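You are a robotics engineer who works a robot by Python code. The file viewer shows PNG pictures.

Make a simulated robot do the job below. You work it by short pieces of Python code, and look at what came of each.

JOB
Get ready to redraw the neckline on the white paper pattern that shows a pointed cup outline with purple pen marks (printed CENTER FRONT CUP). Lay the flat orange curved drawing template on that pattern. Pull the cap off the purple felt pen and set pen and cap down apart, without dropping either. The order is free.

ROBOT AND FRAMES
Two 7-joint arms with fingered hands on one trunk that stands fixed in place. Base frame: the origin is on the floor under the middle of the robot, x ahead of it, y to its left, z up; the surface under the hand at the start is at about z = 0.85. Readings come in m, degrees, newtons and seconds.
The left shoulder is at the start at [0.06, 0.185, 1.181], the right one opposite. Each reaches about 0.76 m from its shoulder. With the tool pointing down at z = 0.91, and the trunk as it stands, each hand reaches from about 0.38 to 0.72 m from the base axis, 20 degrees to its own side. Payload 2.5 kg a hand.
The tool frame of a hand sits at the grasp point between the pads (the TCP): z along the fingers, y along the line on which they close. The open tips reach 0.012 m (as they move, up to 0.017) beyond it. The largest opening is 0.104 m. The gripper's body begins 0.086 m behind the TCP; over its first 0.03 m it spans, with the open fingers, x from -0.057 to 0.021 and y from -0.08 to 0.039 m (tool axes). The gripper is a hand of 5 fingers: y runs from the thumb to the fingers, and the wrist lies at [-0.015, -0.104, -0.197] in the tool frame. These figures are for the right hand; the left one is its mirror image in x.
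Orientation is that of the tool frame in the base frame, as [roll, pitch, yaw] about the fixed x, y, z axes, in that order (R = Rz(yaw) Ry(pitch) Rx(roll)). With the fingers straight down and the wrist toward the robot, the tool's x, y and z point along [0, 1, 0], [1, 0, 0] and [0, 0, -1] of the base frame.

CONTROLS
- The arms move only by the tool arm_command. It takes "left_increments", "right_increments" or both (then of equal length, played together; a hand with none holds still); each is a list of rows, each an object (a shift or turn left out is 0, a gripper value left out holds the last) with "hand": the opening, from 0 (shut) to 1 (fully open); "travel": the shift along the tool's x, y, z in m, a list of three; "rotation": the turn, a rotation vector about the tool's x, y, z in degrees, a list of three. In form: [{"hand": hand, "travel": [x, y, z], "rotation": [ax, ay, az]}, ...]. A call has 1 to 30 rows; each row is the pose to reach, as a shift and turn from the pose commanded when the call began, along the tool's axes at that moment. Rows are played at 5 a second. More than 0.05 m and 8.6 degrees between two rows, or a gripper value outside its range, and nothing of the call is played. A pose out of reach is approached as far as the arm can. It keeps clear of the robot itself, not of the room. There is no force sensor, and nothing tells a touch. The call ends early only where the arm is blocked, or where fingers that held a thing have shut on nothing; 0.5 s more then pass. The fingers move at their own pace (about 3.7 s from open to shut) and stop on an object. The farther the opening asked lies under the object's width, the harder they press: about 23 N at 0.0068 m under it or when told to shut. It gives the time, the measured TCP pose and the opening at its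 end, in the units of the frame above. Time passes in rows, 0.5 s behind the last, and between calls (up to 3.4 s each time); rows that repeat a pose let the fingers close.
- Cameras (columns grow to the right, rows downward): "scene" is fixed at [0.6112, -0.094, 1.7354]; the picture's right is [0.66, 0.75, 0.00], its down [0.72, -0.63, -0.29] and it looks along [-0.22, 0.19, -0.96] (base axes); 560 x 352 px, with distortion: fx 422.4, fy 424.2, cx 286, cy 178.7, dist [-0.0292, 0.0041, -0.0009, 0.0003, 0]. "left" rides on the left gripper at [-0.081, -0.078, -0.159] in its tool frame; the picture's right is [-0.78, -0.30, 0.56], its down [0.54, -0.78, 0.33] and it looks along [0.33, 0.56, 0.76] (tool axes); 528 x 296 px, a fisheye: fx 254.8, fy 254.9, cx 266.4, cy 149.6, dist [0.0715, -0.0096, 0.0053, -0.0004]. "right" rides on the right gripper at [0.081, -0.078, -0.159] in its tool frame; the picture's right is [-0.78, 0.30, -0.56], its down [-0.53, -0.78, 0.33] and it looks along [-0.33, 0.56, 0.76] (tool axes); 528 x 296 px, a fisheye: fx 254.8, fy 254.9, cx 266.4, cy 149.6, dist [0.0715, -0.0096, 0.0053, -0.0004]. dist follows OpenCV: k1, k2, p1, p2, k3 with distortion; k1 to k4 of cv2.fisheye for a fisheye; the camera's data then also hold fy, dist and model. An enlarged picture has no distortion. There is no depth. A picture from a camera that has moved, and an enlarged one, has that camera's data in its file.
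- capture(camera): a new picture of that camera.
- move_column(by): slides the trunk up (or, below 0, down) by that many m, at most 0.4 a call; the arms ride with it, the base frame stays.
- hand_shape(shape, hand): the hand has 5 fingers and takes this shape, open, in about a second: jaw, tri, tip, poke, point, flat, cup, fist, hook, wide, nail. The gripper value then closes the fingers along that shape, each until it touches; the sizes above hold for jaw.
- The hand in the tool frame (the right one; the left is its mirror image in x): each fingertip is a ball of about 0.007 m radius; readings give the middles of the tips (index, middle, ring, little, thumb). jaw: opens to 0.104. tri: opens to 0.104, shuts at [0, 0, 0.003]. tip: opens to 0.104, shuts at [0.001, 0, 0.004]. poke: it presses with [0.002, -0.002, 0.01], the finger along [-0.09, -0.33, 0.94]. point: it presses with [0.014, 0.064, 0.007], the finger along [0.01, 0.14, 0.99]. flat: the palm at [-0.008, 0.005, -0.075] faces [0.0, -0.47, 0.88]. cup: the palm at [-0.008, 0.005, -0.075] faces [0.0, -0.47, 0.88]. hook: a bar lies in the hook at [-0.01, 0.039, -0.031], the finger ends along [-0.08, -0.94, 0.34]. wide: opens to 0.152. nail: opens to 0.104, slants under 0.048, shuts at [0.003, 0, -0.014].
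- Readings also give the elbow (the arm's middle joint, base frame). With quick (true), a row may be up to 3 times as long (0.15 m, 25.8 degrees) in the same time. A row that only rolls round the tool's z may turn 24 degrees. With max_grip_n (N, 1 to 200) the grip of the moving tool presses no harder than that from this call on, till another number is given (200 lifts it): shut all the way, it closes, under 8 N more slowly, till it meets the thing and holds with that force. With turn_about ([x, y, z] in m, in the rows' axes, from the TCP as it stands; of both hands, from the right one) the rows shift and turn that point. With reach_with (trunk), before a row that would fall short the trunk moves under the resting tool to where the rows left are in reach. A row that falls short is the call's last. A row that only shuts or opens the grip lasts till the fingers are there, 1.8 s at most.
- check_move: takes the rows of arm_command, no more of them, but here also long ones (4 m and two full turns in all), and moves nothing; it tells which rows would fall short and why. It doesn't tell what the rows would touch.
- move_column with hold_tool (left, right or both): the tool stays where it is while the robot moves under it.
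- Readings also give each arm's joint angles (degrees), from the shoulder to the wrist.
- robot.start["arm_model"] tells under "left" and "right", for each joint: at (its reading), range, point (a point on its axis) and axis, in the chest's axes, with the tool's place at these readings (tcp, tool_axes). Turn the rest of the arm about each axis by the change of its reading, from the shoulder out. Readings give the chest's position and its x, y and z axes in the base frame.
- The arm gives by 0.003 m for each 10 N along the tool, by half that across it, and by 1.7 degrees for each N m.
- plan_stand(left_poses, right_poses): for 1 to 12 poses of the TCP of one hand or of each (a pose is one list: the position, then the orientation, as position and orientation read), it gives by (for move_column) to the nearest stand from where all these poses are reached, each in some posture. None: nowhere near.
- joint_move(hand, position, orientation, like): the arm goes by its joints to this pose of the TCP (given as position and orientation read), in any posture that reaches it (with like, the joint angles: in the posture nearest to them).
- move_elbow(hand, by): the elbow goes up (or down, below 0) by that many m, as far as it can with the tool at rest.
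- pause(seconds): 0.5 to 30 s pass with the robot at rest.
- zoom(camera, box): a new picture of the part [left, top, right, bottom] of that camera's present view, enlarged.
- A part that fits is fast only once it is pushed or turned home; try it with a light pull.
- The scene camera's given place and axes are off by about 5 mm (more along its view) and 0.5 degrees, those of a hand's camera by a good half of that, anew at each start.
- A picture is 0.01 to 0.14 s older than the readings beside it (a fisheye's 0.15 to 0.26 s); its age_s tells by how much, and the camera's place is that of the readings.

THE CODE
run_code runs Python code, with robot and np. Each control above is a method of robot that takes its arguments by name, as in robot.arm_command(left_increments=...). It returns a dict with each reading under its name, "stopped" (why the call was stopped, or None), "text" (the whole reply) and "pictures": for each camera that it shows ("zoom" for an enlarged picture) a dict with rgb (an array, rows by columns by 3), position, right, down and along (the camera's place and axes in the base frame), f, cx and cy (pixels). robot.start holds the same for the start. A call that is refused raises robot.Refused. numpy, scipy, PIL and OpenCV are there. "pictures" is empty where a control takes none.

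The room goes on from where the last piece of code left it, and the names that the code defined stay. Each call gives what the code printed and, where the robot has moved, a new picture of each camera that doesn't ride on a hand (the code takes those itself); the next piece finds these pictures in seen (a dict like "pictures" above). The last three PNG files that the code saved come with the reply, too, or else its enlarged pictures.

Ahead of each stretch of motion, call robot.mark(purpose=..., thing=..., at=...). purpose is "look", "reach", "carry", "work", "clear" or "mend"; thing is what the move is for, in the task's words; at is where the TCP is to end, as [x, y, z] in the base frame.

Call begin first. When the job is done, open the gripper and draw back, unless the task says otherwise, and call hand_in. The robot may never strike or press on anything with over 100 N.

Request:
begin()

```text
The code runs in /workdir/runs/start0.
time_s: 0.0
left_position: [0.4676, 0.232, 1.1303]
left_orientation: [180.0, -0.1, 90.0]
left_grip_width: 0.1038
left_shape: jaw
left_fingertips: [[-0.006, 0.0573, 0.0032], [0.011, 0.0592, 0.0039], [0.0284, 0.0601, 0.0], [0.043, 0.0567, -0.0186], [-0.0009, -0.0586, 0.0022]]
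left_joint angles: [68.2, 43.6, -24.1, 108.5, 55.6, -114.6, 33.3]
left_elbow: [0.2542, 0.3645, 1.1224]
right_position: [0.5198, -0.1122, 1.1047]
right_orientation: [180.0, 0.0, 90.1]
right_grip_width: 0.1037
right_shape: jaw
right_fingertips: [[0.0064, 0.058, 0.0023], [-0.0111, 0.0594, 0.0034], [-0.0279, 0.0586, 0.0004], [-0.0432, 0.0573, -0.0191], [0.0008, -0.0589, 0.0011]]
right_joint angles: [90.4, 35.5, -64.8, 97.5, -118.6, 95.3, -125.9]
right_elbow: [0.2879, -0.3269, 1.1917]
trunk travel left (down, up): [-0.576, 0.364]
chest position: [-0.001, 0.0005, 1.1814]
chest axes: [[1.0, -0.0002, 0.0], [0.0002, 1.0, 0.0], [0.0, 0.0, 1.0]]
at 0 s; pictures: scene
```

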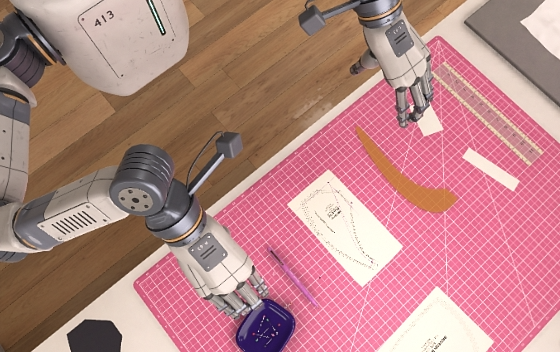

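```python
print(robot.start.keys())
print(robot.start['arm_model'])
from PIL import Image
r=robot.capture(camera='scene')
p=r['pictures']['scene']
print({k:v for k,v in p.items() if k!='rgb'})
Image.fromarray(p['rgb']).resize((1680,1056),Image.LANCZOS).save('s0.png')
for c in ['left','right']:
    q=robot.capture(camera=c)['pictures'][c]
    print({k:v for k,v in q.items() if k!='rgb'})
    Image.fromarray(q['rgb']).resize((1056,592),Image.LANCZOS).save(c+'0.png')
```

```text
dict_keys(['stopped', 'text', 'time_s', 'left_position', 'left_orientation', 'left_grip_width', 'left_shape', 'left_fingertips', 'left_joint angles', 'left_elbow', 'right_position', 'right_orientation', 'right_grip_width', 'right_shape', 'right_fingertips', 'right_joint angles', 'right_elbow', 'trunk travel left (down, up)', 'chest position', 'chest axes', 'pictures', 'arm_model'])
{'left': {'at': [68.2, 43.61, -24.12, 108.49, 55.6, -114.6, 33.31], 'range': [[-66.0, 170.0], [-23.0, 147.0], [-147.0, 147.0], [2.0, 144.0], [-164.0, 164.0], [-115.0, 115.0], [-172.0, 172.0]], 'point': [[0.06, 0.1262, 0.0], [0.06, 0.185, 0.0], [0.1145, 0.2409, -0.0218], [0.2535, 0.3653, -0.0577], [0.2997, 0.335, 0.0076], [0.3627, 0.2467, 0.1472], [0.3958, 0.2467, 0.1033]], 'axis': [[0.0, -1.0, 0.0], [0.3713, 0.0, 0.9285], [-0.6723, -0.6898, 0.2688], [0.4328, -0.6609, -0.6131], [-0.3563, 0.4993, -0.7897], [-0.4387, -0.8357, -0.3304], [-0.6018, 0.0001, 0.7987]], 'slides': [False, False, False, False, False, False, False], 'tcp': [0.4672, 0.2317, -0.05], 'tool_axes': [[0.0001, 1.0, 0.0], [1.0, -0.0001, -0.0001], [-0.0001, 0.0, -1.0]]}, 'right': {'at': [90.38, 35.5, -64.8, 97.54, -118.64, 95.26, -125.93], 'range': [[-66.0, 170.0], [-23.0, 147.0], [-147.0, 147.0], [2.0, 144.0], [-164.0, 164.0], [-115.0, 115.0], [-172.0, 172.0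]], 'point': [[0.06, -0.1262, 0.0], [0.06, -0.185, 0.0], [0.1259, -0.232, 0.0004], [0.2903, -0.3271, 0.0101], [0.342, -0.2695, 0.0466], [0.4147, -0.127, 0.1218], [0.4478, -0.1269, 0.0778]], 'axis': [[0.0, -1.0, 0.0], [0.0067, 0.0, -1.0], [0.8141, -0.5807, 0.0054], [-0.2533, -0.3467, 0.9031], [0.4112, 0.8064, 0.4249], [-0.6471, 0.5866, -0.487], [0.6016, 0.0005, -0.7988]], 'slides': [False, False, False, False, False, False, False], 'tcp': [0.5191, -0.1119, -0.0755], 'tool_axes': [[-0.0004, 1.0, 0.0003], [1.0, 0.0004, -0.0003], [-0.0003, 0.0003, -1.0]]}}
{'position': array([ 0.6112, -0.094 ,  1.7354]), 'right': array([0.6565, 0.7544, 0.    ]), 'down': array([ 0.7213, -0.6277, -0.2926]), 'along': array([-0.2207,  0.1921, -0.9562]), 'f': 422.4, 'cx': 286.0, 'cy': 178.7, 'fy': 424.2, 'dist': array([-0.0292,  0.0041, -0.0009,  0.0003,  0.    ]), 'model': 'radial', 'age_s': 0.046}
{'position': array([0.3897, 0.1511, 1.2909]), 'right': array([-0.2976, -0.7762, -0.5557]), 'down': array([-0.7758,  0.536 , -0.3332]), 'along': array([ 0.5564,  0.332 , -0.7617]), 'f': 254.8, 'cx': 266.4, 'cy': 149.6, 'fy': 254.9, 'dist': array([ 0.0715, -0.0096,  0.0053, -0.0004]), 'model': 'fisheye', 'age_s': 0.183}
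{'position': array([ 0.4409, -0.0315,  1.2648]), 'right': array([ 0.2953, -0.777 ,  0.556 ]), 'down': array([-0.7768, -0.534 , -0.3338]), 'along': array([ 0.5562, -0.3334, -0.7613]), 'f': 254.8, 'cx': 266.4, 'cy': 149.6, 'fy': 254.9, 'dist': array([ 0.0715, -0.0096,  0.0053, -0.0004]), 'model': 'fisheye', 'age_s': 0.188}
at 0 s; pictures: s0.png, left0.png, right0.png
```

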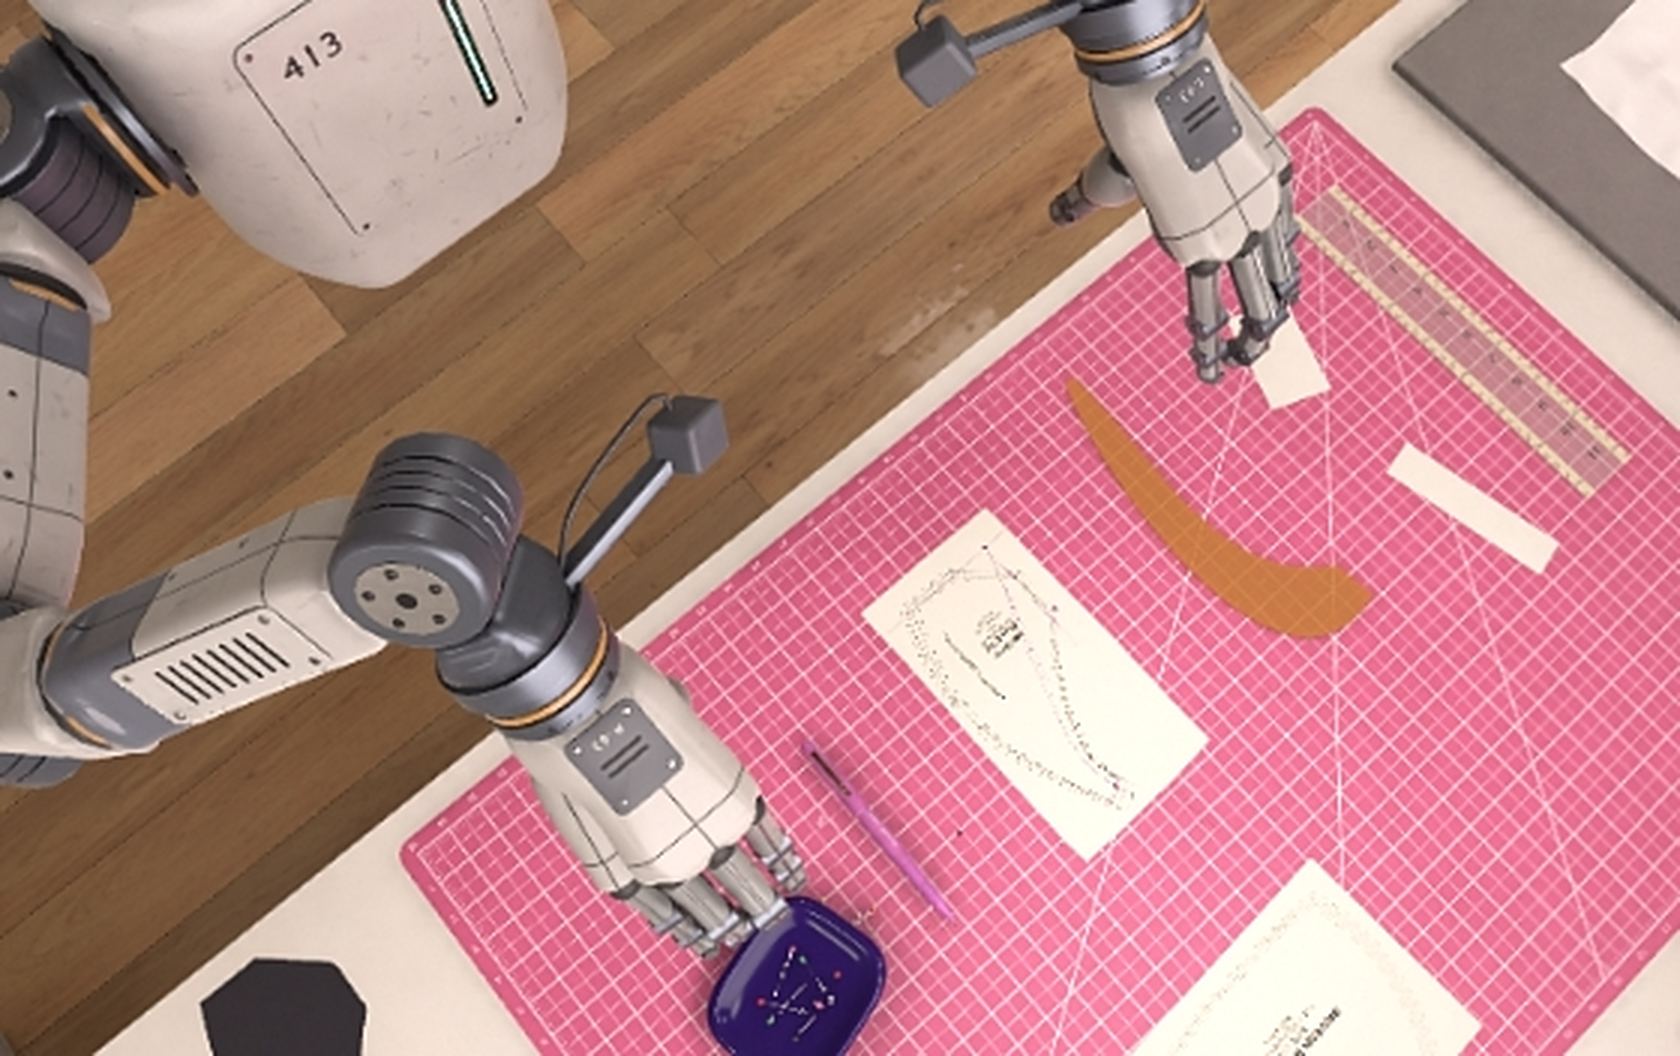

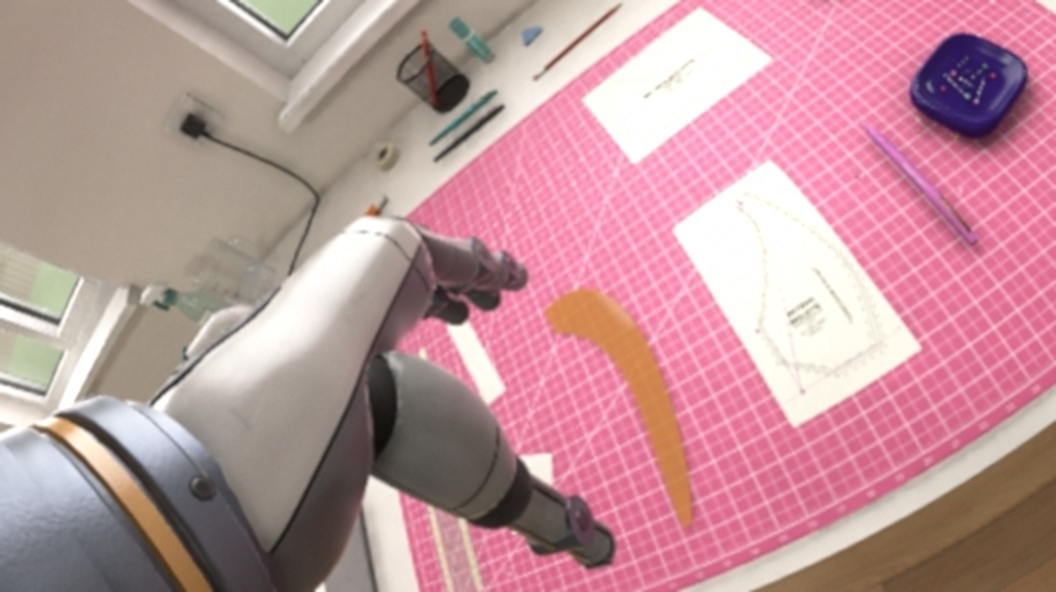

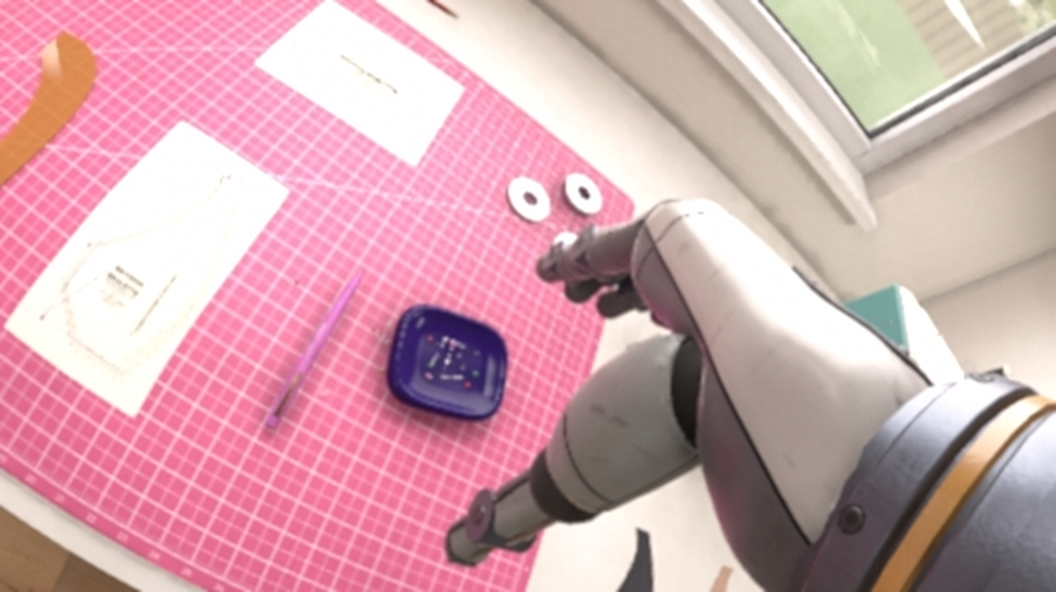

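```python
Z={}
def zoom(cam,box,name):
    z=robot.zoom(camera=cam,box=box)['pictures']['zoom']
    Z[name]=z
    Image.fromarray(z['rgb']).save(name+'.png')
    print(name,z['rgb'].shape,{k:v for k,v in z.items() if k!='rgb'})
    return z
zoom('scene',[255,235,335,315],'pen')
zoom('scene',[280,160,410,290],'pat')
zoom('scene',[345,110,465,230],'tpl')
```

```text
pen (350, 560, 3) {'position': array([ 0.6112, -0.094 ,  1.7354]), 'right': array([0.6565, 0.7544, 0.    ]), 'down': array([ 0.7213, -0.6277, -0.2926]), 'along': array([-0.2207,  0.1921, -0.9562]), 'f': 1844.1, 'cx': 240.6, 'cy': -245.1, 'age_s': 0.046}
pat (350, 560, 3) {'position': array([ 0.6112, -0.094 ,  1.7354]), 'right': array([0.6565, 0.7544, 0.    ]), 'down': array([ 0.7213, -0.6277, -0.2926]), 'along': array([-0.2207,  0.1921, -0.9562]), 'f': 1136.5, 'cx': 120.4, 'cy': 50.1, 'age_s': 0.046}
tpl (350, 560, 3) {'position': array([ 0.6112, -0.094 ,  1.7354]), 'right': array([0.6565, 0.7544, 0.    ]), 'down': array([ 0.7213, -0.6277, -0.2926]), 'along': array([-0.2207,  0.1921, -0.9562]), 'f': 1230.6, 'cx': -68.3, 'cy': 200.1, 'age_s': 0.046}
at 0 s; pictures: pen.png, pat.png, tpl.png
```

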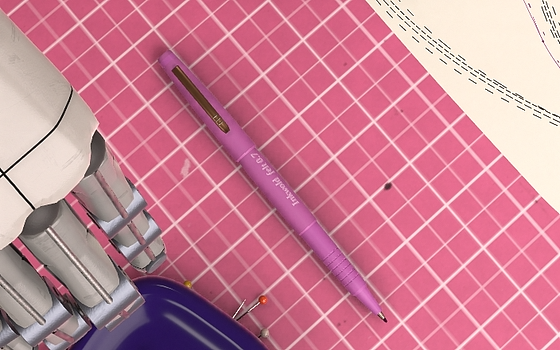

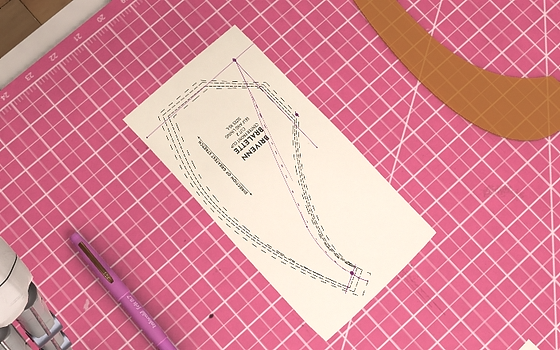

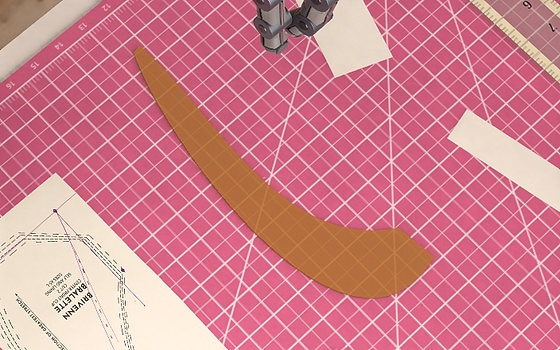

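```python
zoom('scene',[255,240,303,280],'pen1')
zoom('scene',[285,275,333,315],'pen2')
zoom('scene',[318,195,358,225],'pat1')
```

```text
pen1 (350, 560, 3) {'position': array([ 0.6112, -0.094 ,  1.7354]), 'right': array([0.6565, 0.7544, 0.    ]), 'down': array([ 0.7213, -0.6277, -0.2926]), 'along': array([-0.2207,  0.1921, -0.9562]), 'f': 3692.0, 'cx': 341.5, 'cy': -534.2, 'age_s': 0.046}
pen2 (350, 560, 3) {'position': array([ 0.6112, -0.094 ,  1.7354]), 'right': array([0.6565, 0.7544, 0.    ]), 'down': array([ 0.7213, -0.6277, -0.2926]), 'along': array([-0.2207,  0.1921, -0.9562]), 'f': 3676.8, 'cx': 78.9, 'cy': -836.5, 'age_s': 0.046}
pat1 (350, 560, 3) {'position': array([ 0.6112, -0.094 ,  1.7354]), 'right': array([0.6565, 0.7544, 0.    ]), 'down': array([ 0.7213, -0.6277, -0.2926]), 'along': array([-0.2207,  0.1921, -0.9562]), 'f': 4939.8, 'cx': -328.9, 'cy': -190.1, 'age_s': 0.046}
at 0 s; pictures: pen1.png, pen2.png, pat1.png
```

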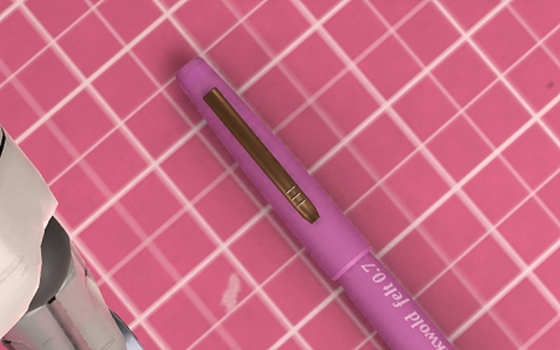

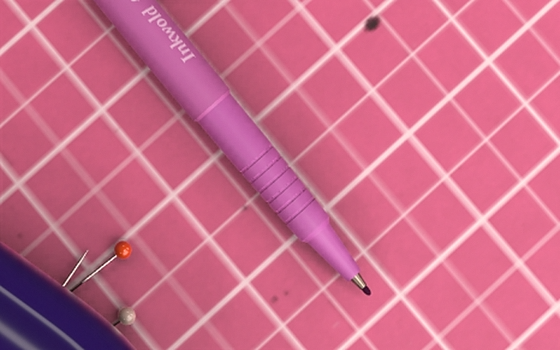

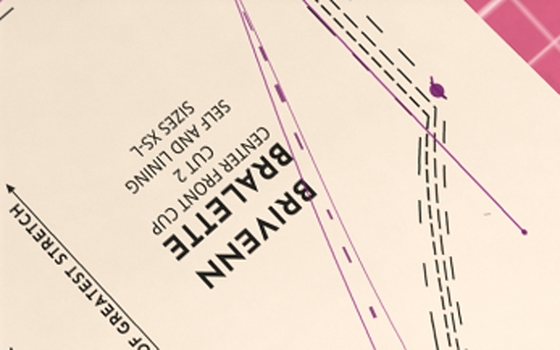

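```python
import cv2
from scipy.spatial.transform import Rotation as Rot
np.set_printoptions(precision=4,suppress=True)
def ray(p,u,v):
    fx=p['f'];fy=p.get('fy',fx)
    K=np.array([[fx,0,p['cx']],[0,fy,p['cy']],[0,0,1.]])
    pt=np.array([[[u,v]]],float)
    m=p.get('model')
    if m=='fisheye': x,y=cv2.fisheye.undistortPoints(pt,K,np.array(p['dist'],float))[0,0]
    elif m: x,y=cv2.undistortPoints(pt,K,np.array(p['dist'],float))[0,0]
    else: x,y=(u-p['cx'])/fx,(v-p['cy'])/fy
    d=x*np.array(p['right'])+y*np.array(p['down'])+np.array(p['along'])
    return np.array(p['position']),d/np.linalg.norm(d)
def proj(p,X):
    X=np.atleast_2d(np.array(X,float))
    M=np.array([p['right'],p['down'],p['along']])
    c=(X-p['position'])@np.linalg.inv(M)
    fx=p['f'];fy=p.get('fy',fx)
    K=np.array([[fx,0,p['cx']],[0,fy,p['cy']],[0,0,1.]])
    m=p.get('model')
    if m=='fisheye': return cv2.fisheye.projectPoints(c[None],np.zeros(3),np.zeros(3),K,np.array(p['dist'],float))[0].reshape(-1,2)
    if m: return cv2.projectPoints(c,np.zeros(3),np.zeros(3),K,np.array(p['dist'],float))[0].reshape(-1,2)
    return np.c_[fx*c[:,0]/c[:,2]+p['cx'],fy*c[:,1]/c[:,2]+p['cy']]
def onz(p,u,v,z):
    o,d=ray(p,u,v); return o+d*(z-o[2])/d[2]
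def tri(obs):
    A=np.zeros((3,3));b=np.zeros(3);R=[]
    for p,u,v in obs:
        o,d=ray(p,u,v);M=np.eye(3)-np.outer(d,d);A+=M;b+=M@o;R.append((o,M))
    X=np.linalg.solve(A,b)
    return X,np.array([np.linalg.norm(M@(X-o)) for o,M in R])
S0=robot.capture(camera='scene')['pictures']['scene']
L0=robot.capture(camera='left')['pictures']['left']
R0=robot.capture(camera='right')['pictures']['right']
zoom('left',[320,70,480,220],'Lpat')
zoom('right',[0,55,160,215],'Rpat')
zoom('right',[115,125,215,225],'Rpen')
```

```text
Lpat (528, 528, 3) {'position': array([0.3897, 0.1511, 1.2909]), 'right': array([-0.2976, -0.7762, -0.5557]), 'down': array([-0.7758,  0.536 , -0.3332]), 'along': array([ 0.5564,  0.332 , -0.7617]), 'f': 614.2, 'cx': -131.0, 'cy': 278.8, 'age_s': 0.183}
Rpat (528, 528, 3) {'position': array([ 0.4409, -0.0315,  1.2648]), 'right': array([ 0.2953, -0.777 ,  0.556 ]), 'down': array([-0.7768, -0.534 , -0.3338]), 'along': array([ 0.5562, -0.3334, -0.7613]), 'f': 459.0, 'cx': 728.9, 'cy': 306.5, 'age_s': 0.188}
Rpen (528, 528, 3) {'position': array([ 0.4409, -0.0315,  1.2648]), 'right': array([ 0.2953, -0.777 ,  0.556 ]), 'down': array([-0.7768, -0.534 , -0.3338]), 'along': array([ 0.5562, -0.3334, -0.7613]), 'f': 1124.4, 'cx': 757.6, 'cy': 135.2, 'age_s': 0.188}
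at 0 s; pictures: Lpat.png, Rpat.png, Rpen.png
```

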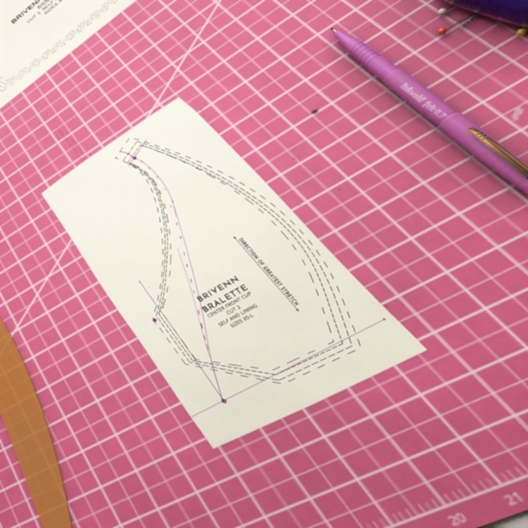

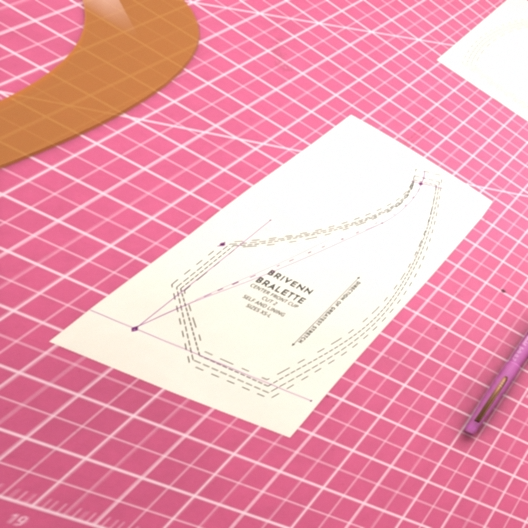

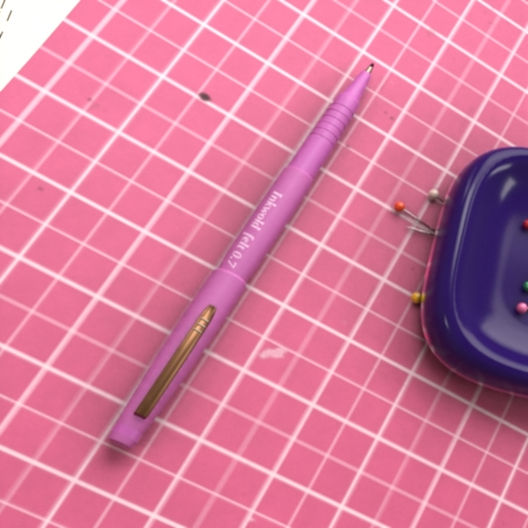

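```python
pts={'dotA':[('pat',234.5,60),('Lpat',223.5,401),('Rpat',135,328.5)],
'dotB':[('pat',297,115),('Lpat',154.5,320),('Rpat',222,244.5)],
'dotC':[('pat',352,273),('Lpat',134.5,158),('Rpat',420.5,183.5)],
'c1':[('pat',234,25),('Lpat',214,448),('Rpat',50,341.5)],
'c2':[('pat',124,116),('Lpat',426,349.5),('Rpat',291,436.5)],
'c3':[('pat',328,340),('Lpat',177,98),('Rpat',491.5,202)],
'c4':[('pat',435,233),('Lpat',42,190.5),('Rpat',352,114.5)],
'spot':[('pen2',372.5,23.5),('Lpat',314.5,111),('Rpen',205,96.5)],
'nib':[('pen2',369,294),('Lpat',332,28),('Rpen',373,64.5)],
'pin':[('pen2',123,250),('Lpat',442,31),('Rpen',399.5,206.5)],
}
for k,v in pts.items():
    o=[(Z[n],a,b) for n,a,b in v]
    print(k,*tri(o),'| LR',*tri(o[1:]),'| SL',tri(o[:2])[0],'SR',tri([o[0],o[2]])[0])
zoom('left',[255,135,385,270],'Ltpl')
zoom('right',[0,0,100,100],'Rtpl')
```

```text
dotA [0.4768 0.1465 0.8555] [0.0018 0.001  0.002 ] | LR [0.4785 0.1476 0.8498] [0.0004 0.0004] | SL [0.4759 0.1468 0.8581] SR [0.4769 0.1434 0.863 ]
dotB [0.5425 0.1531 0.8559] [0.0014 0.001  0.0018] | LR [0.5448 0.1542 0.8505] [0.0004 0.0004] | SL [0.5416 0.1535 0.8571] SR [0.5421 0.1506 0.8613]
dotC [0.6598 0.0992 0.8565] [0.0013 0.0015 0.0023] | LR [0.6644 0.0999 0.8497] [0.0011 0.0011] | SL [0.6589 0.0999 0.8558] SR [0.6583 0.0968 0.8631]
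c1 [0.4548 0.1664 0.8563] [0.0018 0.0011 0.0018] | LR [0.4561 0.1676 0.8513] [0.0002 0.0002] | SL [0.454  0.1664 0.8592] SR [0.4551 0.1633 0.863 ]
c2 [0.4547 0.0468 0.8586] [0.0032 0.0015 0.0037] | LR [0.457  0.0457 0.8475] [0.0003 0.0003] | SL [0.4536 0.0485 0.8628] SR [0.4558 0.0426 0.8784]
c3 [0.6834 0.0503 0.8558] [0.0013 0.0015 0.0024] | LR [0.6893 0.0499 0.8474] [0.0005 0.0005] | SL [0.6825 0.0514 0.8561] SR [0.6818 0.0487 0.8609]
c4 [0.6795 0.1679 0.8595] [0.001  0.0012 0.0017] | LR [0.6836 0.1694 0.854 ] [0.0006 0.0006] | SL [0.6788 0.1685 0.8596] SR [0.6785 0.1659 0.8635]
spot [ 0.6133 -0.0034  0.8571] [0.0017 0.0019 0.0025] | LR [ 0.6183 -0.0045  0.8483] [0.0008 0.0008] | SL [ 0.6124 -0.0025  0.8564] SR [ 0.6115 -0.005   0.8662]
nib [ 0.6569 -0.0448  0.862 ] [0.0015 0.0019 0.0024] | LR [ 0.6627 -0.0467  0.8532] [0.001 0.001] | SL [ 0.6562 -0.0441  0.8606] SR [ 0.6549 -0.0457  0.8698]
pin [ 0.6133 -0.0805  0.859 ] [0.0018 0.002  0.0025] | LR [ 0.6189 -0.0835  0.849 ] [0.0009 0.0009] | SL [ 0.6125 -0.0799  0.8577] SR [ 0.6115 -0.081   0.8684]
Ltpl (528, 528, 3) {'position': array([0.3897, 0.1511, 1.2909]), 'right': array([-0.2976, -0.7762, -0.5557]), 'down': array([-0.7758,  0.536 , -0.3332]), 'along': array([ 0.5564,  0.332 , -0.7617]), 'f': 885.2, 'cx': 51.1, 'cy': 53.6, 'age_s': 0.183}
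Rtpl (528, 528, 3) {'position': array([ 0.4409, -0.0315,  1.2648]), 'right': array([ 0.2953, -0.777 ,  0.556 ]), 'down': array([-0.7768, -0.534 , -0.3338]), 'along': array([ 0.5562, -0.3334, -0.7613]), 'f': 527.5, 'cx': 921.4, 'cy': 581.2, 'age_s': 0.188}
at 0 s; pictures: Ltpl.png, Rtpl.png
```

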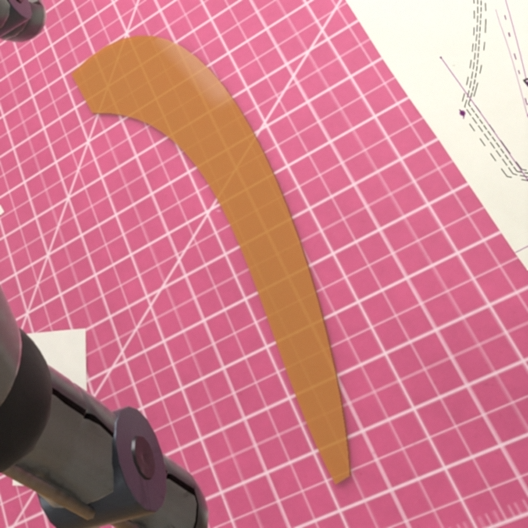

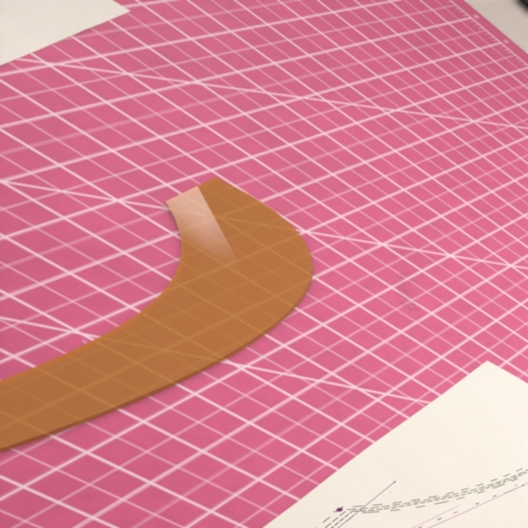

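```python
def ortho(p,x0,x1,y0,y1,z,res=0.0005):
    # image: up = +x, left = +y
    xs=np.arange(x1,x0,-res);ys=np.arange(y1,y0,-res)
    X,Y=np.meshgrid(xs,ys,indexing='ij')
    P=np.c_[X.ravel(),Y.ravel(),np.full(X.size,z)]
    uv=proj(p,P).reshape(X.shape+(2,)).astype(np.float32)
    return cv2.remap(p['rgb'],uv[...,0],uv[...,1],cv2.INTER_CUBIC,borderValue=0),( (uv[...,0]>1)&(uv[...,0]<p['rgb'].shape[1]-2)&(uv[...,1]>1)&(uv[...,1]<p['rgb'].shape[0]-2))
def zq(cam,box): return robot.zoom(camera=cam,box=[int(b) for b in box])['pictures']['zoom']
def mosaic(ps,*a,**k):
    out=None
    for p in ps:
        im,m=ortho(p,*a,**k)
        if out is None: out=im
        else: out[m]=im[m]
    return out
def gridlines(im,x0,x1,y0,y1,res,step=0.05):
    im=im.copy()
    for x in np.arange(np.ceil(x0/step)*step,x1,step):
        r=int(round((x1-x)/res));cv2.line(im,(0,r),(im.shape[1],r),(0,0,255),1);cv2.putText(im,'%.2f'%x,(2,r-2),0,0.5,(0,0,0),1)
    for y in np.arange(np.ceil(y0/step)*step,y1,step):
        c=int(round((y1-y)/res));cv2.line(im,(c,0),(c,im.shape[0]),(0,0,255),1);cv2.putText(im,'%.2f'%y,(c+2,14),0,0.5,(0,0,0),1)
    return im
SZ=[S0]+[zq('scene',[u,v,u+128,v+80]) for u in (200,310,420) for v in (50,120,190,260)]
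ext=(0.35,0.80,-0.22,0.48)
m=mosaic(SZ,*ext,0.853)
Image.fromarray(gridlines(m,*ext,0.0005)).save('orthoS.png')
```

```text
at 0 s; pictures: orthoS.png
```

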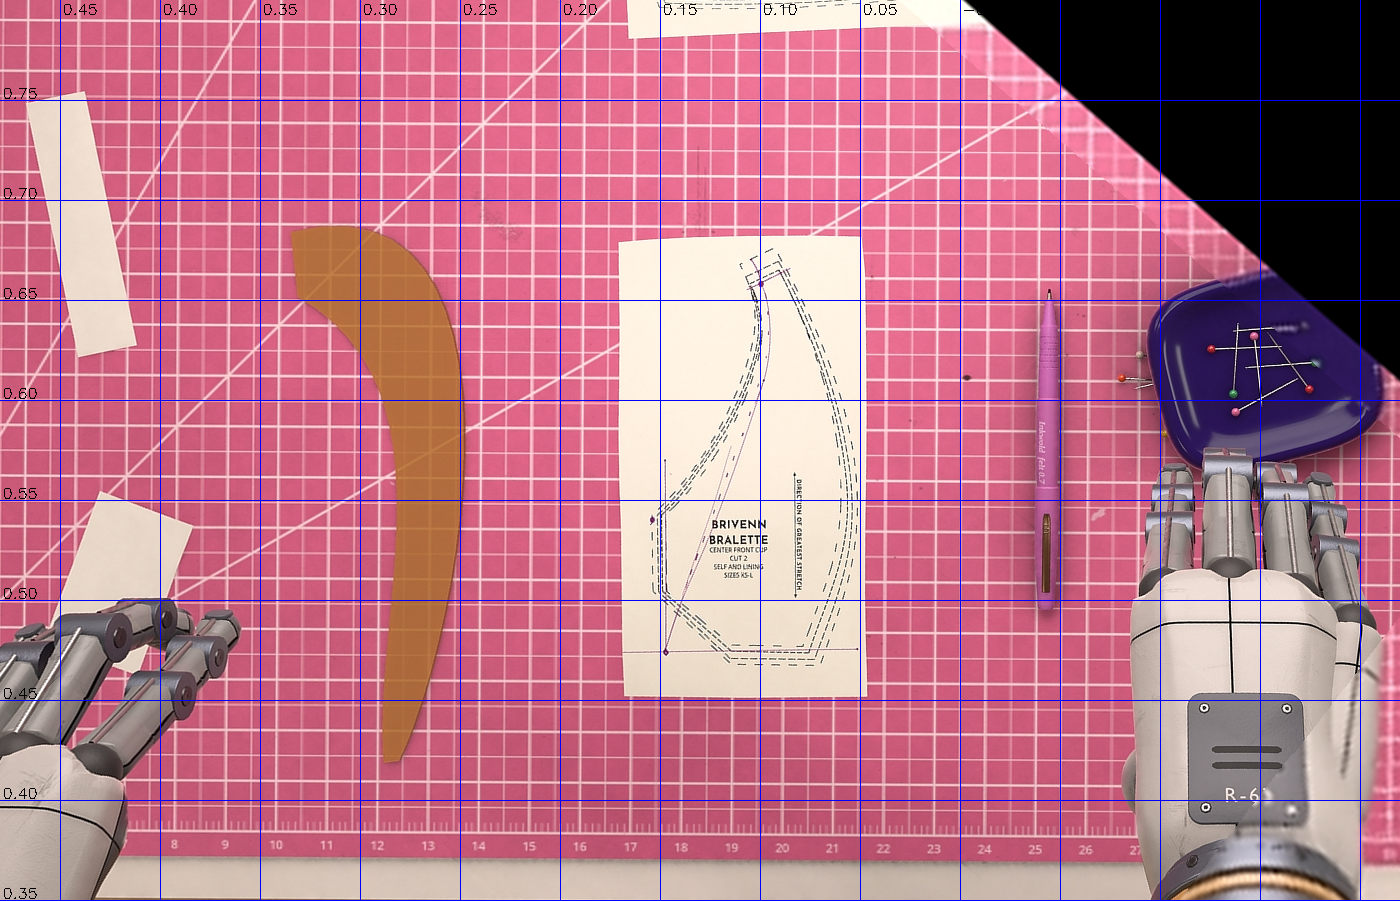

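```python
from scipy.optimize import least_squares
from scipy import ndimage as ndi
G=0.0127
def corr(p,dp,rv):
    q=dict(p);R=Rot.from_rotvec(rv).as_matrix()
    q['position']=np.array(p['position'])+dp
    for k in('right','down','along'): q[k]=R@np.array(p[k])
    return q
def crosses(ps,ext,z,res=0.0005):
    m=mosaic(ps,*ext,z,res=res).astype(np.float32)
    g=m[...,1]
    bg=cv2.medianBlur(m.astype(np.uint8),21).astype(np.float32)
    pink=(bg[...,0]>bg[...,1]*1.45)&(bg[...,2]>bg[...,1]*1.1)&(bg[...,2]<bg[...,0]*0.8)&(bg[...,0]>120)
    pink=ndi.binary_erosion(pink,iterations=16)
    h=g-bg[...,1]
    a=cv2.GaussianBlur(cv2.blur(h,(21,1)),(0,0),1.2);b=cv2.GaussianBlur(cv2.blur(h,(1,21)),(0,0),1.2)
    s=np.minimum(a,b)
    mx=(s==ndi.maximum_filter(s,15))&(s>14)&pink
    out=[]
    for r,c in zip(*np.nonzero(mx)):
        if r<5 or c<5 or r>=g.shape[0]-5 or c>=g.shape[1]-5: continue
        r2=r-2+np.argmax(a[r-2:r+3,c]);c2=c-2+np.argmax(b[r,c-2:c+3])
        f=lambda y:0.5*(y[0]-y[2])/(y[0]-2*y[1]+y[2]-1e-9)
        dr=f(a[r2-1:r2+2,c]);dc=f(b[r,c2-1:c2+2])
        if abs(dr)>1 or abs(dc)>1: continue
        out.append([ext[1]-(r2+dr)*res,ext[3]-(c2+dc)*res,z])
    return np.array(out)
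CS=crosses(SZ[1:],ext,0.853)
print(len(CS))
# lattice fit: mat frame = (ox,oy,th)
def tomat(P,mp):
    c,s=np.cos(mp[2]),np.sin(mp[2]);d=P[:,:2]-mp[:2]
    return np.c_[c*d[:,0]+s*d[:,1],-s*d[:,0]+c*d[:,1]]
best=None
for th in np.radians(np.arange(-1.5,1.5,0.05)):
    q=tomat(CS,np.array([0.55,0.12,th]));e=np.exp(2j*np.pi*q/G).mean(0)
    if best is None or np.abs(e).sum()>best[0]: best=(np.abs(e).sum(),th,np.angle(e)/2/np.pi*G)
print(best)
mp0=np.array([0.55+best[2][0],0.12+best[2][1],best[1]])
def reproj(C,o,dp,rv,z):
    d=(C-o)@Rot.from_rotvec(rv).as_matrix().T;o2=o+dp
    return o2+d*((z-o2[2])/d[:,2])[:,None]
def pnp(C,o,mp,z,x0=None,cen=None):
    x=np.zeros(6) if x0 is None else x0.copy()
    cen=C[:,:2].mean(0) if cen is None else cen
    for rad in (0.09,0.14,0.2,0.3,1,1):
        sel=np.linalg.norm(C[:,:2]-cen,axis=1)<rad
        if sel.sum()<8: continue
        Cs=C[sel];q=tomat(reproj(Cs,o,x[:3],x[3:],z),mp);t=np.round(q/G)*G
        fun=lambda x:np.r_[(tomat(reproj(Cs,o,x[:3],x[3:],z),mp)-t).ravel()/0.0004,x[:3]/0.01,x[3:]/0.02]
        s=least_squares(fun,x,loss='soft_l1',x_scale=0.001);x=s.x
    return x,np.median(np.abs(s.fun[:-6]))*0.4,len(Cs)
xs,e,n=pnp(CS,np.array(S0['position']),mp0,0.853,cen=np.array([0.55,0.12]))
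print('scene',xs[:3],np.degrees(xs[3:]),e,n)
ref={k:onz(corr(Z[v[0][0]],xs[:3],xs[3:]),v[0][1],v[0][2],0.853) for k,v in pts.items() if k in('dotA','dotB','dotC','spot')}
print(ref)
LZ=[zq('left',[u,v,u+110,v+110]) for u in (230,320,410) for v in (10,100,180)]
RZ=[zq('right',[u,v,u+110,v+110]) for u in (5,90,180) for v in (10,100,180)]
cal={}
for nm,ZZ,i in(('left',LZ,1),('right',RZ,2)):
    C=crosses(ZZ,ext,0.853)
    d=np.mean([ref[k]-onz(Z[pts[k][i][0]],*pts[k][i][1:],0.853) for k in ref],0)
    x,e,n=pnp(C,np.array(ZZ[0]['position']),mp0,0.853,x0=np.r_[d,0,0,0],cen=np.array([0.57,0.1]))
    cal[nm]=x
    print(nm,d,x[:3],np.degrees(x[3:]),e,n)
    print([ref[k]-onz(corr(Z[pts[k][i][0]],x[:3],x[3:]),*pts[k][i][1:],0.853) for k in ref])
```

```text
1036
(np.float64(1.764964989438842), np.float64(-0.006108652381980136), array([-0.0025,  0.0058]))
scene [ 0.     -0.0007  0.0035] [-0.022  -0.0063  0.0136] 0.026029511369728142 1036
{'dotA': array([0.4741, 0.1473, 0.853 ]), 'dotB': array([0.5407, 0.1539, 0.853 ]), 'dotC': array([0.659 , 0.0996, 0.853 ]), 'spot': array([ 0.6117, -0.0038,  0.853 ])}
left [-0.0029 -0.0005  0.    ] [-0.0048 -0.0019  0.0028] [ 0.2364 -0.0374 -0.0771] 0.05186207540968171 1109
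[array([0.0005, 0.    , 0.    ]), array([0.0007, 0.0001, 0.    ]), array([0.0007, 0.0002, 0.    ]), array([0.0001, 0.0002, 0.    ])]
right [-0.0047  0.0007  0.    ] [-0.0055  0.0003 -0.0012] [ 0.1198 -0.0374 -0.1831] 0.03888118890918446 1045
[array([0.0002, 0.0003, 0.    ]), array([0.0009, 0.0002, 0.    ]), array([0.0003, 0.0002, 0.    ]), array([0.0001, 0.0002, 0.    ])]
at 0 s; pictures: 046_zoom.png, 047_zoom.png, 048_zoom.png
```

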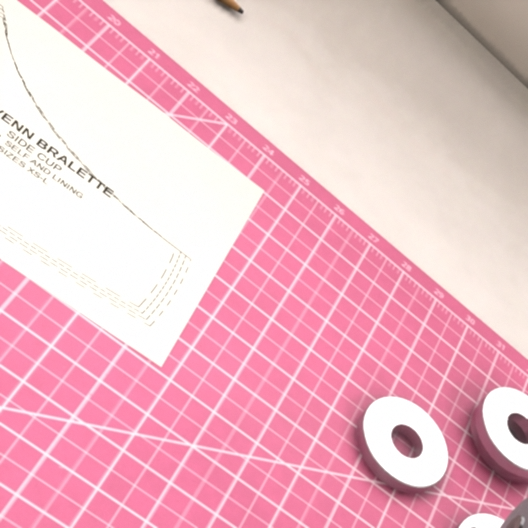

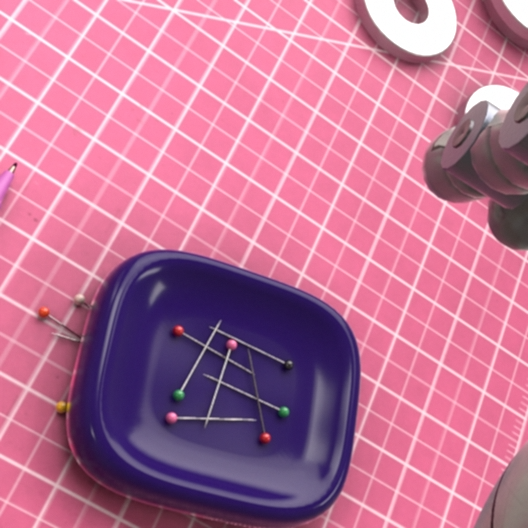

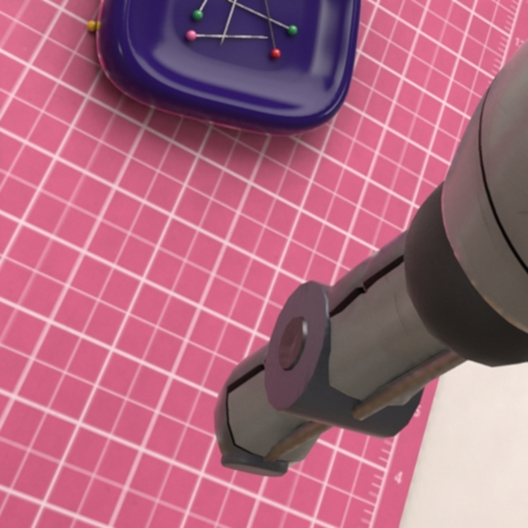

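```python
off=np.array([0.0044,0.0008,-0.001]);ZM=0.852
mp=mp0+np.array([off[0],off[1],0])
cS=lambda p:corr(p,xs[:3]+off,xs[3:])
cL0=lambda p:corr(p,cal['left'][:3]+off,cal['left'][3:])
cR0=lambda p:corr(p,cal['right'][:3]+off,cal['right'][3:])
for k,v in pts.items():
    print(k,*tri([(c(Z[n]),a,b) for c,(n,a,b) in zip((cS,cL0,cR0),v)]))
e2=(0.48,0.68,-0.075,-0.015)
ims=[gridlines(mosaic(ps,*e2,ZM+0.0055,res=0.0002),*e2,0.0002,0.01) for ps in([cS(Z['pen']),cS(Z['pen1']),cS(Z['pen2'])],[cR0(Z['Rpen'])],[cL0(zq('left',[425,55,495,125]))])]
Image.fromarray(np.hstack(ims)).save('penortho.png')
e3=(0.40,0.71,0.22,0.36);res=0.0003
ims=[]
for ps in([cS(Z['tpl'])],[cL0(Z['Ltpl'])]):
    m=mosaic(ps,*e3,ZM+0.001,res=res);f=m.astype(float)
    mk=(f[...,2]<f[...,1]*0.85)&(f[...,0]>f[...,1]*1.2)
    lab,n=ndi.label(mk);mk=ndi.binary_fill_holes(lab==np.argmax(np.bincount(lab.ravel())[1:])+1)
    r,c=np.nonzero(mk);TP=np.c_[e3[1]-r*res,e3[3]-c*res]
    print('area',mk.sum()*res**2,'com',TP.mean(0),TP.min(0),TP.max(0))
    for x in np.arange(0.54,0.63,0.01):
        s=TP[np.abs(TP[:,0]-x)<res];print(round(x,3),s[:,1].min().round(4),s[:,1].max().round(4),np.ptp(s[:,1]).round(4),s[:,1].mean().round(4))
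    ims.append(gridlines(m,*e3,res,0.02))
Image.fromarray(np.hstack(ims)).save('tplortho.png')
zoom('right',[15,10,55,50],'Rt2');
```

```text
dotA [0.4783 0.1482 0.8512] [0.0001 0.0002 0.0001]
dotB [0.5448 0.1549 0.851 ] [0.0003 0.0002 0.0003]
dotC [0.6633 0.1003 0.8515] [0.0002 0.0003 0.0001]
c1 [0.4561 0.1682 0.8521] [0.0001 0.0001 0.0001]
c2 [0.4558 0.0475 0.855 ] [0.0016 0.0002 0.0017]
c3 [0.6871 0.0509 0.8506] [0.001  0.0005 0.0009]
c4 [0.6834 0.1698 0.8546] [0.0001 0.0004 0.0005]
spot [ 0.616  -0.0032  0.852 ] [0.0002 0.0001 0.0001]
nib [ 0.66   -0.0451  0.8567] [0.0003 0.0003 0.    ]
pin [ 0.6159 -0.0811  0.8536] [0.0002 0.0002 0.0001]
area 0.009845819999999998 com [0.587  0.2801] [0.4232 0.2481] [0.6917 0.3354]
0.54 0.2511 0.2826 0.0315 0.2668
0.55 0.2502 0.2823 0.0321 0.2662
0.56 0.2493 0.2823 0.033 0.2658
0.57 0.249 0.2829 0.0339 0.266
0.58 0.2484 0.2841 0.0357 0.2663
0.59 0.2484 0.2859 0.0375 0.2672
0.6 0.249 0.2883 0.0393 0.2686
0.61 0.2496 0.2916 0.042 0.2706
0.62 0.2508 0.2964 0.0456 0.2735
area 0.009744029999999999 com [0.5876 0.2803] [0.4235 0.2487] [0.6926 0.3351]
0.54 0.2514 0.2823 0.0309 0.2668
0.55 0.2505 0.2823 0.0318 0.2663
0.56 0.2496 0.2823 0.0327 0.266
0.57 0.249 0.2829 0.0339 0.266
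0.58 0.2487 0.2838 0.0351 0.2662
0.59 0.2487 0.2856 0.0369 0.2671
0.6 0.2493 0.288 0.0387 0.2686
0.61 0.2499 0.2913 0.0414 0.2705
0.62 0.2514 0.2958 0.0444 0.2735
Rt2 (528, 528, 3) {'position': array([ 0.4409, -0.0315,  1.2648]), 'right': array([ 0.2953, -0.777 ,  0.556 ]), 'down': array([-0.7768, -0.534 , -0.3338]), 'along': array([ 0.5562, -0.3334, -0.7613]), 'f': 1174.7, 'cx': 1794.1, 'cy': 1059.7, 'age_s': 0.188}
at 0 s; pictures: penortho.png, tplortho.png, Rt2.png
```

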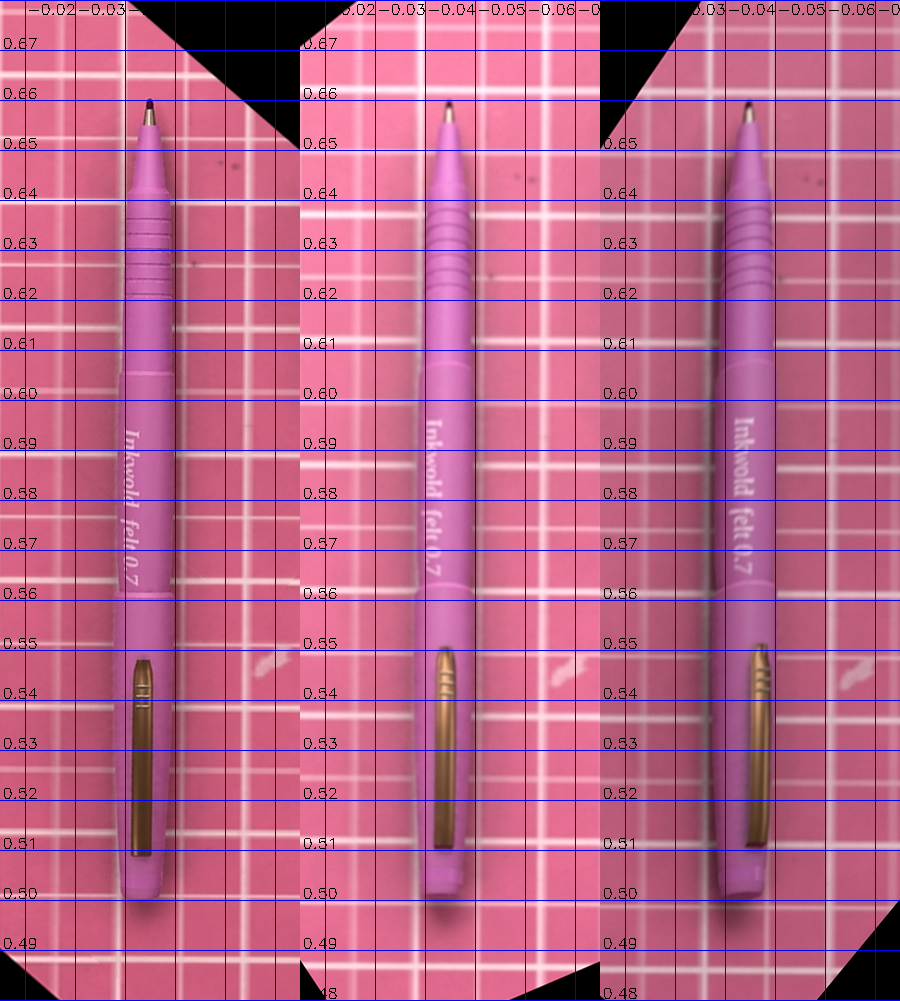

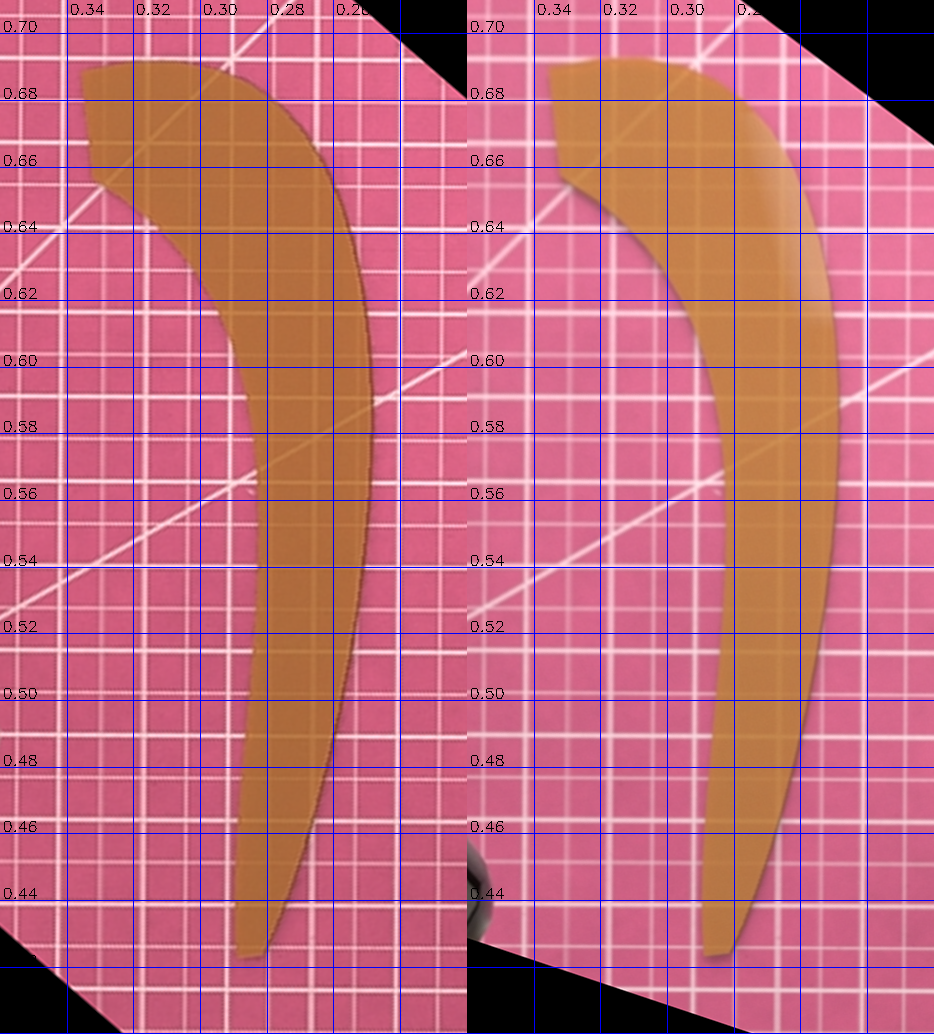

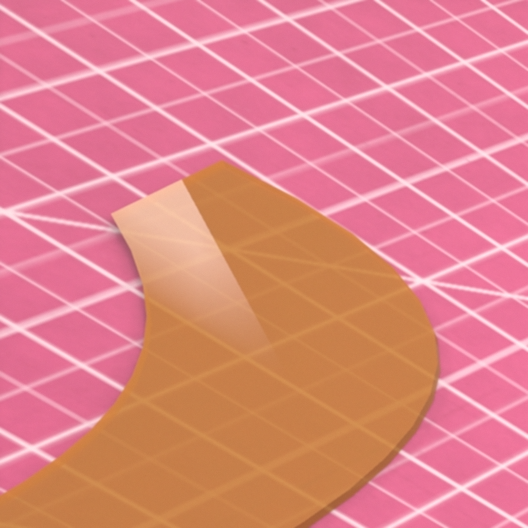

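```python
e4=(0.40,0.74,0.0,0.22);res4=0.0004
base=mosaic([cS(p) for p in SZ],*e4,ZM,res=res4)
cnt=max(cv2.findContours(mk.astype(np.uint8),cv2.RETR_EXTERNAL,cv2.CHAIN_APPROX_NONE)[0],key=len)[:,0]
TC=np.c_[e3[1]-cnt[:,1]*res,e3[3]-cnt[:,0]*res]
g0=np.array([0.588,0.2668])
ims=[]
for g,a in(((0.578,0.118),-14),((0.580,0.108),-10),((0.585,0.10),-8)):
    R2=Rot.from_euler('z',a,degrees=True).as_matrix()[:2,:2]
    Q=(TC-g0)@R2.T+g;A=(TP-g0)@R2.T+g
    print(g,a,((A[:,0]>0.456)&(A[:,0]<0.685)&(A[:,1]>0.049)&(A[:,1]<0.169)).mean(),A.mean(0))
    im=base.copy();cv2.polylines(im,[np.c_[(e4[3]-Q[:,1])/res4,(e4[1]-Q[:,0])/res4].astype(np.int32)],True,(0,120,0),2);ims.append(im)
Image.fromarray(np.hstack(ims)).save('plan.png')
def ps_(**k):
    try:
        r=robot.plan_stand(**k);print(k,r['text'])
    except Exception as e: print(k,'ERR',e)
ps_(left_poses=[[0.585,0.2668,0.858,180,0,185]])
ps_(left_poses=[[0.585,0.2668,0.858,180,0,5]])
ps_(left_poses=[[0.575,0.118,0.858,180,0,171]])
ps_(left_poses=[[0.577,0.108,0.858,180,0,175]])
ps_(right_poses=[[0.59,-0.044,0.858,180,0,180]])
ps_(right_poses=[[0.575,-0.044,0.858,180,0,180]])
ps_(right_poses=[[0.59,-0.044,0.858,180,10,180]])
ps_(right_poses=[[0.59,-0.044,0.858,180,-10,180]])
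```

```text
(0.578, 0.118) -14 0.92001256153768 [0.5809 0.1312]
(0.58, 0.108) -10 0.9189688455392686 [0.582  0.1213]
(0.585, 0.1) -8 0.9094738008811549 [0.5865 0.1134]
{'left_poses': [[0.585, 0.2668, 0.858, 180, 0, 185]]} by: None
{'left_poses': [[0.585, 0.2668, 0.858, 180, 0, 5]]} by: None
{'left_poses': [[0.575, 0.118, 0.858, 180, 0, 171]]} by: None
{'left_poses': [[0.577, 0.108, 0.858, 180, 0, 175]]} by: None
{'right_poses': [[0.59, -0.044, 0.858, 180, 0, 180]]} by: None
{'right_poses': [[0.575, -0.044, 0.858, 180, 0, 180]]} by: None
{'right_poses': [[0.59, -0.044, 0.858, 180, 10, 180]]} by: None
{'right_poses': [[0.59, -0.044, 0.858, 180, -10, 180]]} by: None
at 0 s; pictures: scene, plan.png
```

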